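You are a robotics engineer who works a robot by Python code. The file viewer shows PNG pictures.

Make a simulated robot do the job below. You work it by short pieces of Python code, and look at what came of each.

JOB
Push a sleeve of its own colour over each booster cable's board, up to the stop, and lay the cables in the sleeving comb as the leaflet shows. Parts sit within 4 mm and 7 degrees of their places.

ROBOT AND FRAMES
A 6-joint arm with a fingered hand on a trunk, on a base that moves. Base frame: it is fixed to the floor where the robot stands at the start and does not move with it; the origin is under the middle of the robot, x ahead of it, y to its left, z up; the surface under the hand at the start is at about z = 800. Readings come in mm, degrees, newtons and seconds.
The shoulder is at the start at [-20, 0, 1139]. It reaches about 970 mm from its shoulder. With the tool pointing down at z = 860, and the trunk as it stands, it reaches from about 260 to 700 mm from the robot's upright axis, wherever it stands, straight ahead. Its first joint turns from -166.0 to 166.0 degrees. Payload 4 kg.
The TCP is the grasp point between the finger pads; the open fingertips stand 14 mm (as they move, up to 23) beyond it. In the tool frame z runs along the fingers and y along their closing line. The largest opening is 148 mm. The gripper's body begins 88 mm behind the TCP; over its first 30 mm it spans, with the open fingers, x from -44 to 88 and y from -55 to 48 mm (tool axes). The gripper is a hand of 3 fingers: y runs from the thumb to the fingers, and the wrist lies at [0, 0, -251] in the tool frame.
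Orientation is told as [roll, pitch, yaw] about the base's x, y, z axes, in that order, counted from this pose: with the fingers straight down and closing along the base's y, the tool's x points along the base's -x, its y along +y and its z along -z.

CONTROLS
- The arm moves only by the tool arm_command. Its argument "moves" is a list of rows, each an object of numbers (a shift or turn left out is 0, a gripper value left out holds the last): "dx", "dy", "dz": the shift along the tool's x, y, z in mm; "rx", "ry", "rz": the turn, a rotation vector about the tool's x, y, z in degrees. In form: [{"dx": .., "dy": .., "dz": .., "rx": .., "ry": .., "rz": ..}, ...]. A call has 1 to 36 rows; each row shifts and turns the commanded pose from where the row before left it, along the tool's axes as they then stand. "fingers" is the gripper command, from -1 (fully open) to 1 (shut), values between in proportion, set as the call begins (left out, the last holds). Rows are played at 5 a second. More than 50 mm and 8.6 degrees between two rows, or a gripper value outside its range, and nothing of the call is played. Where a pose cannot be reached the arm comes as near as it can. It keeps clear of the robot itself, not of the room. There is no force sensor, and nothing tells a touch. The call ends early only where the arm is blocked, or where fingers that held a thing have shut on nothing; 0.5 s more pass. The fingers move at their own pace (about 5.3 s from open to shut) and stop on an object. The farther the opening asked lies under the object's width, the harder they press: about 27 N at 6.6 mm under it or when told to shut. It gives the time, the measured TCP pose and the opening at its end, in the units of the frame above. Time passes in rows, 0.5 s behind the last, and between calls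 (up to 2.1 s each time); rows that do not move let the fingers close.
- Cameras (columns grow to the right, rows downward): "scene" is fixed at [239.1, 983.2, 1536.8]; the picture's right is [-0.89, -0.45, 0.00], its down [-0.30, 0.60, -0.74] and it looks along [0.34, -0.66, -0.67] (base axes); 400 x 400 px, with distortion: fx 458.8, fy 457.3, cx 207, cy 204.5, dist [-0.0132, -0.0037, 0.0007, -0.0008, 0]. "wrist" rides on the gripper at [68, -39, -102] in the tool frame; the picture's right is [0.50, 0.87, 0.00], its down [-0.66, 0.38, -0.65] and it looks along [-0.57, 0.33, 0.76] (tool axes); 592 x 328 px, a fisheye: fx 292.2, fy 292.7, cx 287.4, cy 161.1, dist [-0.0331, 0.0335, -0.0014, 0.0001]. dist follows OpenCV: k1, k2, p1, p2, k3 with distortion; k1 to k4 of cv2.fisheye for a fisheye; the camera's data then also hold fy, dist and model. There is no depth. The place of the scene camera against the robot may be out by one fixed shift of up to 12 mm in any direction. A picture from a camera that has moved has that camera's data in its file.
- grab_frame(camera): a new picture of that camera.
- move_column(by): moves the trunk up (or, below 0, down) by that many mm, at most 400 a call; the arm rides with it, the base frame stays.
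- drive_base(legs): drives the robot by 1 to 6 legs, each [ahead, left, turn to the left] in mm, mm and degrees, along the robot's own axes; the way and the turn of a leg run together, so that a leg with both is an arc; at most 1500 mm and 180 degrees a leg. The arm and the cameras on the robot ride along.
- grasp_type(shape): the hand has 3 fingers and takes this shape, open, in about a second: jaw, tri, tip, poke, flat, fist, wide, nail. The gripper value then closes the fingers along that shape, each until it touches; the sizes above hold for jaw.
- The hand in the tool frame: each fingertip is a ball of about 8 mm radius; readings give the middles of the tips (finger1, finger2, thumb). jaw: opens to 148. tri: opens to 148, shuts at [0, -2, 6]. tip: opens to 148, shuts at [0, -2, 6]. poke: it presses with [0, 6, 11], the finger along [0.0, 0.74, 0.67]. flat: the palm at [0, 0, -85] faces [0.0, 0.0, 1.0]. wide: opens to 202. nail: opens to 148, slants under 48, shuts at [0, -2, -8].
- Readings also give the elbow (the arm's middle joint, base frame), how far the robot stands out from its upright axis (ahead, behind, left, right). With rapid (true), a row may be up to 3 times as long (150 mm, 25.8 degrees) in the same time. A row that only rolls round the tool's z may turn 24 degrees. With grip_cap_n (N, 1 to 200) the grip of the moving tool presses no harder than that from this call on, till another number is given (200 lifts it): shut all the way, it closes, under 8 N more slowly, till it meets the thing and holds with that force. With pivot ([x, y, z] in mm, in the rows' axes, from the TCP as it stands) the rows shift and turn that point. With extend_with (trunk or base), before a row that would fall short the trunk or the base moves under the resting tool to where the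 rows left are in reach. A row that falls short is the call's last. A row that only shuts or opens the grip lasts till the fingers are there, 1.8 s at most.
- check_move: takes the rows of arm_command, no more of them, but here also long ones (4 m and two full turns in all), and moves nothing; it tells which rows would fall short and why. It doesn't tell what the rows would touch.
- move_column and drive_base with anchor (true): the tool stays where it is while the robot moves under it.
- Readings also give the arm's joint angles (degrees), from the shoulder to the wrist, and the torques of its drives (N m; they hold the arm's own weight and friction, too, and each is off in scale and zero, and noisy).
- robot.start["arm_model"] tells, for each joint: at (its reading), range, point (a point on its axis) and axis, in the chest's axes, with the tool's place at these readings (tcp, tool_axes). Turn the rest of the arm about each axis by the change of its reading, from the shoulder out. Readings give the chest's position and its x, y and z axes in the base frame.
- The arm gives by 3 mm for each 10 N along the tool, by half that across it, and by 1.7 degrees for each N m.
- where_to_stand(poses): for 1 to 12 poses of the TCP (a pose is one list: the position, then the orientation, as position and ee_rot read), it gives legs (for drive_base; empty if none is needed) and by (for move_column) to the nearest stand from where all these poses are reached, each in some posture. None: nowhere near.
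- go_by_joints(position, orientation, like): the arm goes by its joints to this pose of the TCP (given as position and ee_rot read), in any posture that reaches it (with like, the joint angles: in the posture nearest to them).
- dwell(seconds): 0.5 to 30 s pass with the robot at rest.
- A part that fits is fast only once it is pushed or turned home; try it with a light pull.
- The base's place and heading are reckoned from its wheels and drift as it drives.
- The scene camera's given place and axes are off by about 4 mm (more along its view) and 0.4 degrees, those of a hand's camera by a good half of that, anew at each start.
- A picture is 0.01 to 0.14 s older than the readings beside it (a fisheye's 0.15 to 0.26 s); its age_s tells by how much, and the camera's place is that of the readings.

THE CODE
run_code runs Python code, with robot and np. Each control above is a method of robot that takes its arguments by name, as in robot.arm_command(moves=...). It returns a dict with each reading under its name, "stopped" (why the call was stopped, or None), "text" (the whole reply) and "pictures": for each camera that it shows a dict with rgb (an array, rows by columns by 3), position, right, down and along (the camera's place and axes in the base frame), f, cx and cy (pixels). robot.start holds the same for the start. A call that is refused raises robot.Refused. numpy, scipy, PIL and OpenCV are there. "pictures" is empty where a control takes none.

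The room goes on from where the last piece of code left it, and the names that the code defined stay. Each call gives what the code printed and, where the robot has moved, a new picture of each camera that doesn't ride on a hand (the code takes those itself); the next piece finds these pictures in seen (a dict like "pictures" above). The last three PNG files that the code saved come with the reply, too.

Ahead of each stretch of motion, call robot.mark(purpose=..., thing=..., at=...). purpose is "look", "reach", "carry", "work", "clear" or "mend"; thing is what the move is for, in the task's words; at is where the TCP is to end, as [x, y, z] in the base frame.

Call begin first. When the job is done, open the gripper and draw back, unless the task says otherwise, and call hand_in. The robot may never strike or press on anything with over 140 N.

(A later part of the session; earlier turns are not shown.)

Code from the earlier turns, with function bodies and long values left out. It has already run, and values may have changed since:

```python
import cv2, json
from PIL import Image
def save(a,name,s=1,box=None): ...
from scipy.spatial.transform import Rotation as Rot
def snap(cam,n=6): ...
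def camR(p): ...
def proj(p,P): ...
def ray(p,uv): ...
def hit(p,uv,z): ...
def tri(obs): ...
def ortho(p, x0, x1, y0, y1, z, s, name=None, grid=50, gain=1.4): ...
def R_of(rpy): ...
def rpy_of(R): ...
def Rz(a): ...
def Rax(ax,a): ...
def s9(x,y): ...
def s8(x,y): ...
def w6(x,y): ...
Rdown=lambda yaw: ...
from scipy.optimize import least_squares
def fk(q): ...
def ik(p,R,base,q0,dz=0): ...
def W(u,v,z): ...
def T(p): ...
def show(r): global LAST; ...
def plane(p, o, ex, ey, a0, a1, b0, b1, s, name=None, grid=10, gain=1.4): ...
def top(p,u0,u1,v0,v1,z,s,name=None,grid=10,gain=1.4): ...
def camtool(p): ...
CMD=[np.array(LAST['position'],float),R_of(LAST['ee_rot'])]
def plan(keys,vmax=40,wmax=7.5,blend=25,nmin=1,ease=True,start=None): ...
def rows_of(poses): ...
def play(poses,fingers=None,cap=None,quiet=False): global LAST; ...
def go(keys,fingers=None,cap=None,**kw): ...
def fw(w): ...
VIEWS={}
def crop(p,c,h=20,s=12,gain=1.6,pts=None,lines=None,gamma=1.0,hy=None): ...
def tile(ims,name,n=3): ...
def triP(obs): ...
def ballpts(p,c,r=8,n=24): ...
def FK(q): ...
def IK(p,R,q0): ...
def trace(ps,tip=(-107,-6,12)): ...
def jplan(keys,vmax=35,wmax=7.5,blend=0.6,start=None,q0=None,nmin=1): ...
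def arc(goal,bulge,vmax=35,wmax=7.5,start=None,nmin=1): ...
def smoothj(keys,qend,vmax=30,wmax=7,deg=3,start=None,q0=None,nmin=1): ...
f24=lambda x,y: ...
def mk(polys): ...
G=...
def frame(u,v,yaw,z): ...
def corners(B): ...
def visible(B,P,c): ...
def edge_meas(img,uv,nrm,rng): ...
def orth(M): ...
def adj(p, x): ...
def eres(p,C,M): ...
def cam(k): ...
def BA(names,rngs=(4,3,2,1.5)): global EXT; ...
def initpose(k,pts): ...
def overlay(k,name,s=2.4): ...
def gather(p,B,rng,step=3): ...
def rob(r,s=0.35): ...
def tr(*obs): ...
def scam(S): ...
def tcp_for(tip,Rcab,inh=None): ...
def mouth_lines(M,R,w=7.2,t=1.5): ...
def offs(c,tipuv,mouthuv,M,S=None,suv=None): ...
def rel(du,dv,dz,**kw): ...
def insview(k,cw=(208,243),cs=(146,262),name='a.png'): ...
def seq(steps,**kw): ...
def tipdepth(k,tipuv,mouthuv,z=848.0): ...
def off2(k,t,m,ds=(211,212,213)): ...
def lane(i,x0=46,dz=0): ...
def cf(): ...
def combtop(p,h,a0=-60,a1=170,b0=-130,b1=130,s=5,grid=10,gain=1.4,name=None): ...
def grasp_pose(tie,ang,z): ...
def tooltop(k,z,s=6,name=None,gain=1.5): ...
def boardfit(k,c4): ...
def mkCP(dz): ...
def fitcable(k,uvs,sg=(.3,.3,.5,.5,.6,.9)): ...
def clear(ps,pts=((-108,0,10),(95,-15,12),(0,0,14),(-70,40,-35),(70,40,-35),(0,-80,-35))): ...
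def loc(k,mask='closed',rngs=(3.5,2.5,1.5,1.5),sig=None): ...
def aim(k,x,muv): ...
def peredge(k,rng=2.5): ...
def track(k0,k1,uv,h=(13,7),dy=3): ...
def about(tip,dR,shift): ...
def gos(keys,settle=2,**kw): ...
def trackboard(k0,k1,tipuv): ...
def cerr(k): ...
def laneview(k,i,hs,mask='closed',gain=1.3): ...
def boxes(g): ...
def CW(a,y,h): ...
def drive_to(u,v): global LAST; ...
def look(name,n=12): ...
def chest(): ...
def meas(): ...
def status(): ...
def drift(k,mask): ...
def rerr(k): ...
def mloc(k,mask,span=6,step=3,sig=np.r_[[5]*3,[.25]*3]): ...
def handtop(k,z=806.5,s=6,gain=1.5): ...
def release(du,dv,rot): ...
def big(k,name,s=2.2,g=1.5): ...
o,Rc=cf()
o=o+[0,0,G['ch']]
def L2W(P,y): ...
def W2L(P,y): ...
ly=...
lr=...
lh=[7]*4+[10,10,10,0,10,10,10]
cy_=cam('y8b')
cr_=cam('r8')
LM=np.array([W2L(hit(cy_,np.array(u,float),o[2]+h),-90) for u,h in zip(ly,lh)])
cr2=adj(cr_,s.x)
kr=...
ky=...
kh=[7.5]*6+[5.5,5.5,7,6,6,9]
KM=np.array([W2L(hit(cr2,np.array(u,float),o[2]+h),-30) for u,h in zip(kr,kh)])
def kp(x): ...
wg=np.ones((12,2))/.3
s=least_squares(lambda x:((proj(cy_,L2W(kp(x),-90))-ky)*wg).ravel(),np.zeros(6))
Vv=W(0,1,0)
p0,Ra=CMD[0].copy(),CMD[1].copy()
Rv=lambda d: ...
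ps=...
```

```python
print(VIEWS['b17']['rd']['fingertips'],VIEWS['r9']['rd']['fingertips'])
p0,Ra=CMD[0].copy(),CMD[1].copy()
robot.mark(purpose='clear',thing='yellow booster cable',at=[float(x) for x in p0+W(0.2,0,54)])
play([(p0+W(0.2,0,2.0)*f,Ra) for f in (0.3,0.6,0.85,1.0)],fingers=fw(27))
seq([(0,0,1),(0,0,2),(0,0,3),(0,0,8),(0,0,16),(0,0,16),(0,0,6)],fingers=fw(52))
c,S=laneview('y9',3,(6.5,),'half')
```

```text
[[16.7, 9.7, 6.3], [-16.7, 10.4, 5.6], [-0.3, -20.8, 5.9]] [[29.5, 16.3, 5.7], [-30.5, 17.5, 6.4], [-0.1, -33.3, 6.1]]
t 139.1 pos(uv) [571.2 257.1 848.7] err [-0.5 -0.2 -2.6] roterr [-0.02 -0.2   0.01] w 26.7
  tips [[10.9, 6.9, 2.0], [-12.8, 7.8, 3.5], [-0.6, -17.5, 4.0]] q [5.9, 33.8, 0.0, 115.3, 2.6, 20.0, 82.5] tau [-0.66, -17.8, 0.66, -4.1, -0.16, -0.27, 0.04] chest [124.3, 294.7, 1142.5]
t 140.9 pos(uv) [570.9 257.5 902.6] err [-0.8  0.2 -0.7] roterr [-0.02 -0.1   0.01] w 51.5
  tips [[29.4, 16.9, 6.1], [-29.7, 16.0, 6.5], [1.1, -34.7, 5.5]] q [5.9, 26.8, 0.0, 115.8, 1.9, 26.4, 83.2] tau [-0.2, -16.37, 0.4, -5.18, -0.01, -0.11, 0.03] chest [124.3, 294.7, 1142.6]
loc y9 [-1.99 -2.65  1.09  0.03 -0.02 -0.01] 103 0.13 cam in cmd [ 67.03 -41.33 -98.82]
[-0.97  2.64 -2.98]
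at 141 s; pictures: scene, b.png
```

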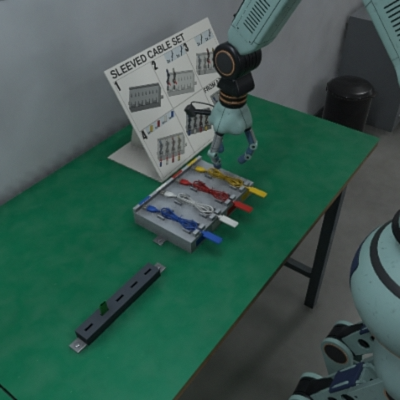

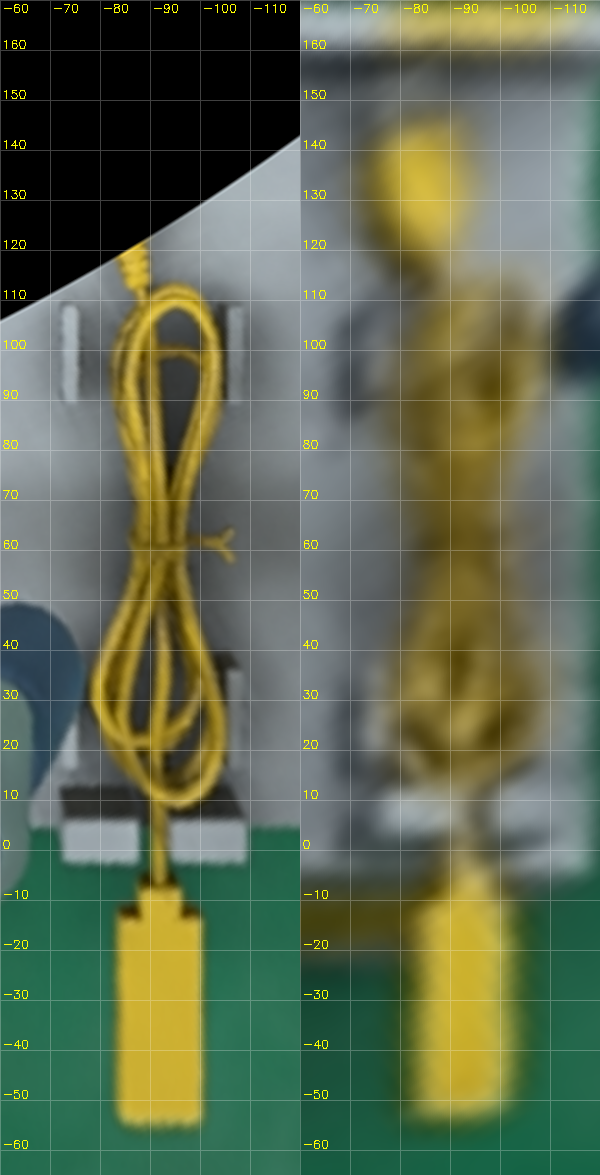

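```python
tg=CMD[0]+W(-100,-30,90)
robot.mark(purpose='clear',thing='sleeving comb',at=[float(x) for x in tg])
ps=plan([(tg,Rv(4.2)@CMD[1])],vmax=16)
r=play(ps,fingers=-1)
p=look('end',10); Sf=snap('scene',16)
combtop(scam(Sf),6.5,name='a.png')
big('end','b.png')
Image.fromarray(cv2.resize(np.clip(Sf['rgb']*1.3,0,255).astype(np.uint8),None,fx=3.2,fy=3.2,interpolation=cv2.INTER_CUBIC)).save('c.png')
```

```text
t 143.4 pos(uv) [470.8 226.2 990.7] err [-0.9 -1.1 -2.6] roterr [-0.    0.2  -0.08] w 147.1
  tips [[71.7, 41.2, 6.5], [-70.4, 40.6, 6.2], [-0.4, -81.9, 5.8]] q [12.6, 7.8, 0.0, 127.9, 1.9, 37.2, 76.6] tau [-0.23, -11.37, 0.29, -5.74, 0.0, -0.02, 0.0] chest [124.3, 294.7, 1142.6]
at 143 s; pictures: scene, a.png, b.png, c.png
```

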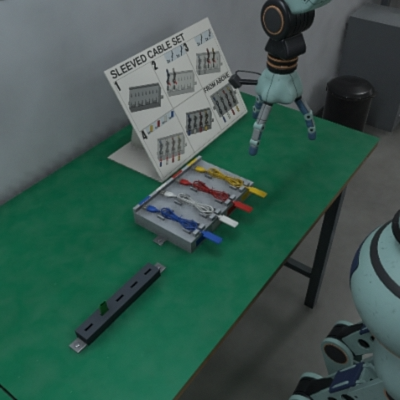

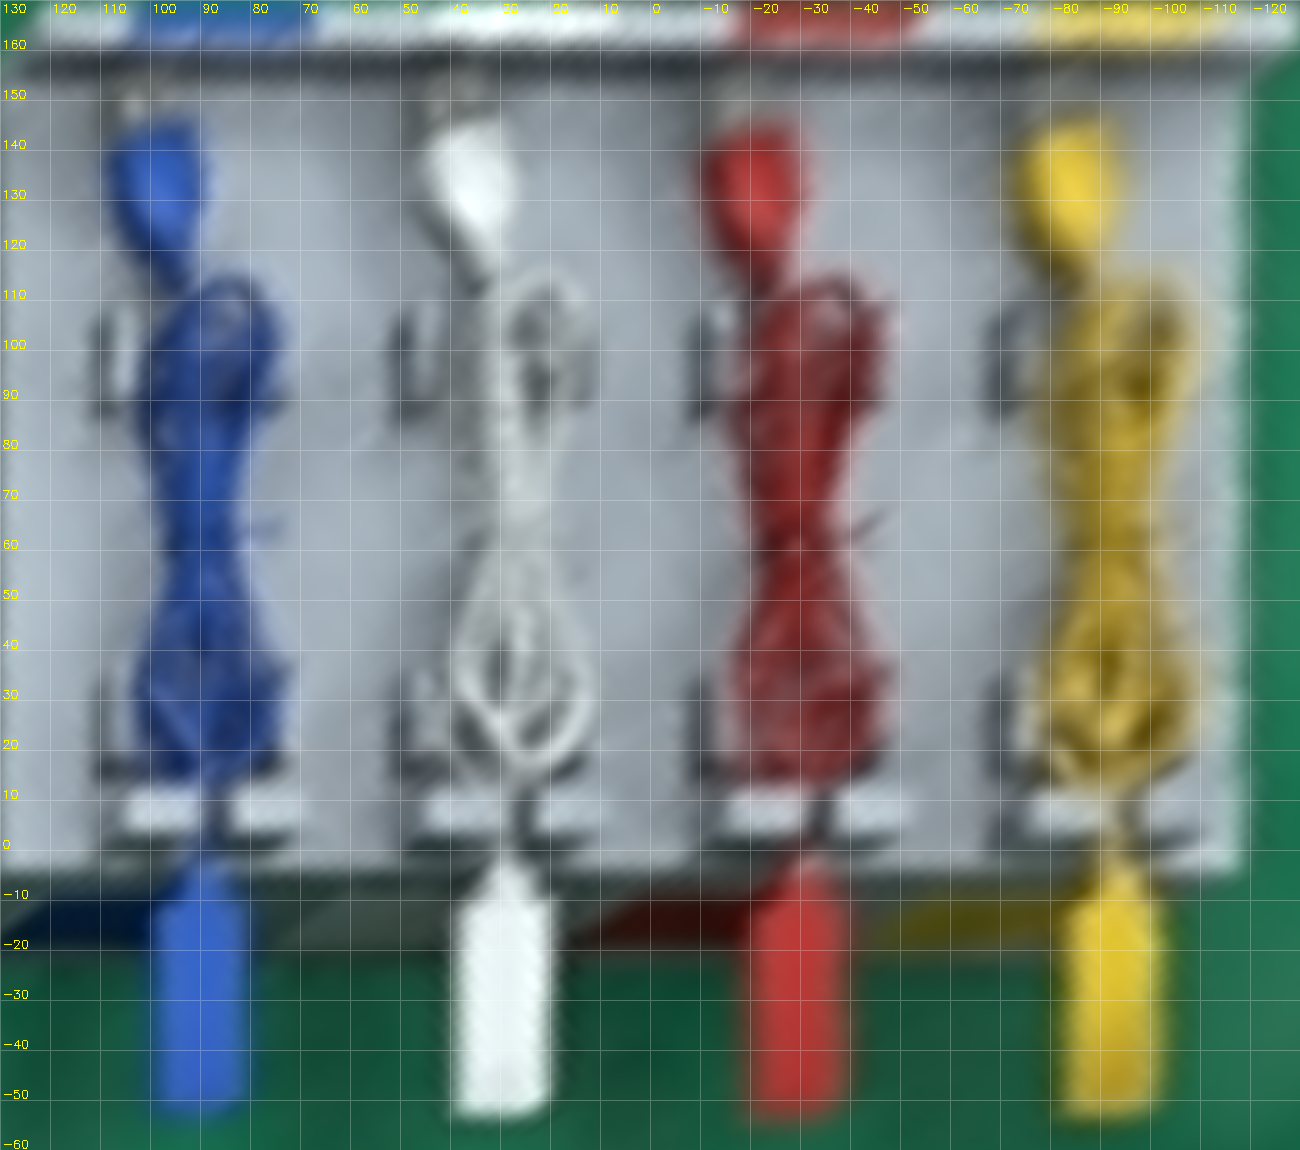

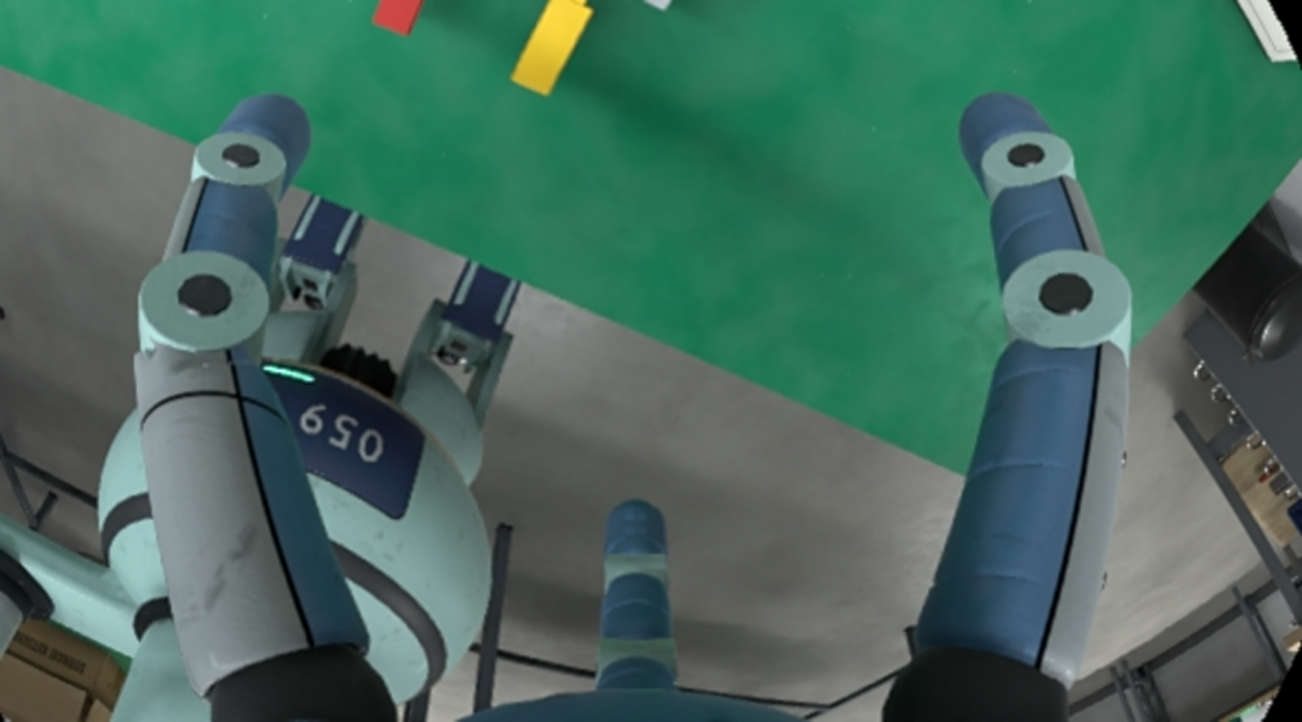

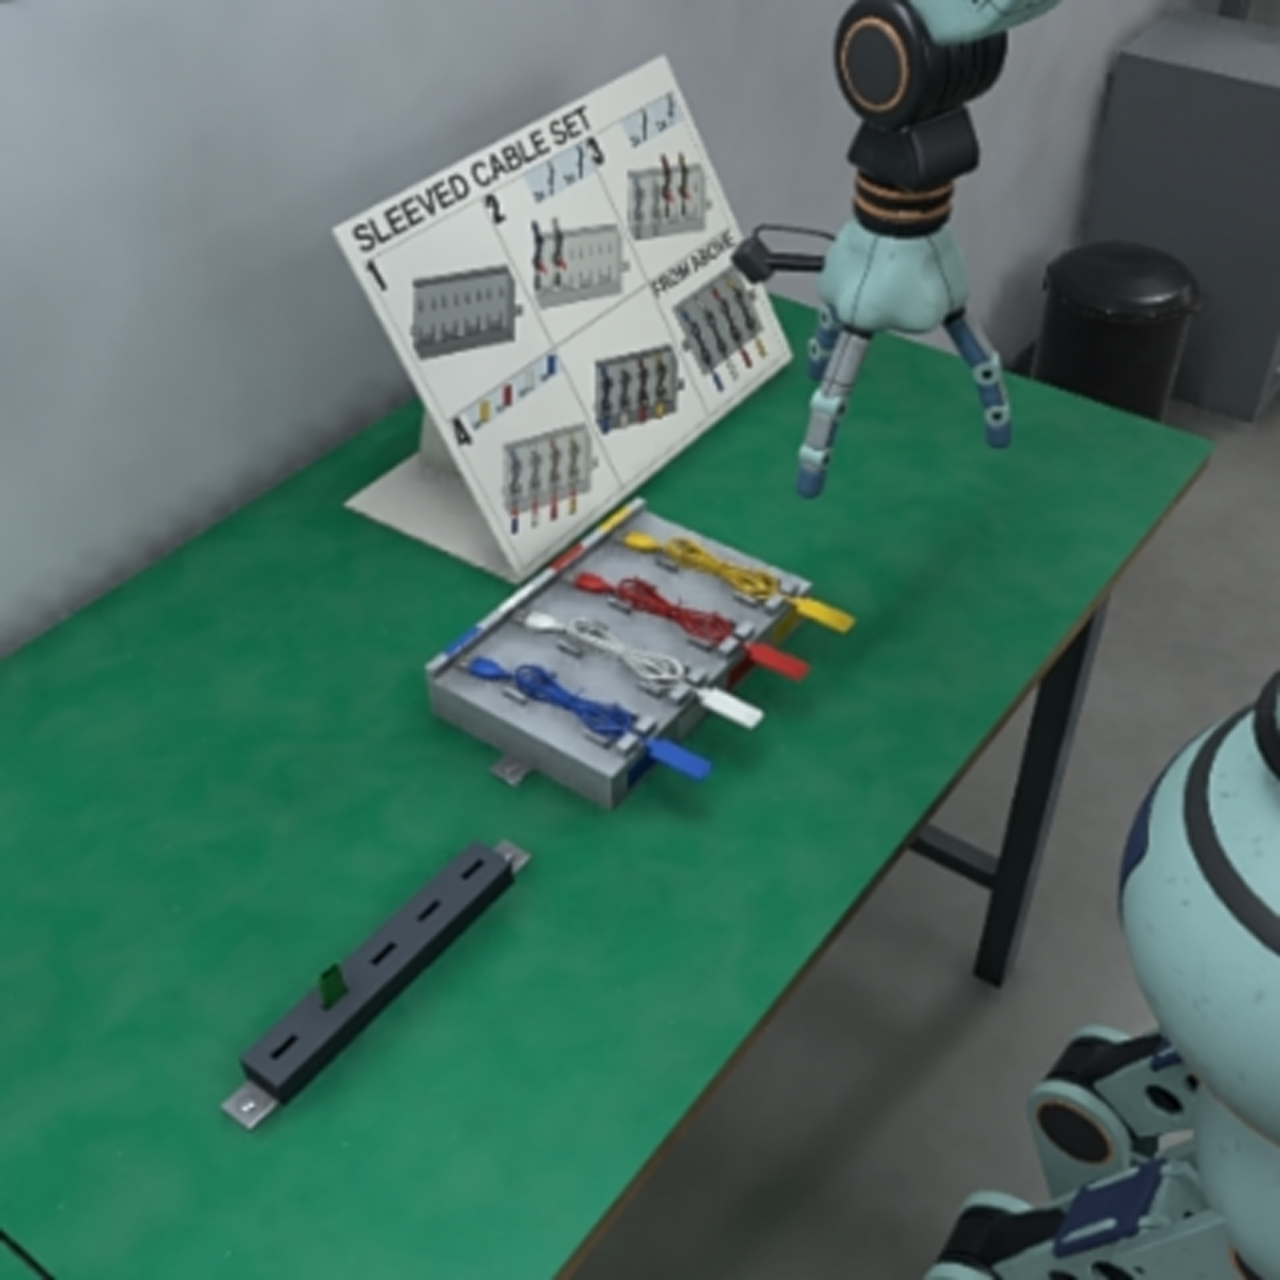

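Request:
hand_in()

```text
Handed in.
```

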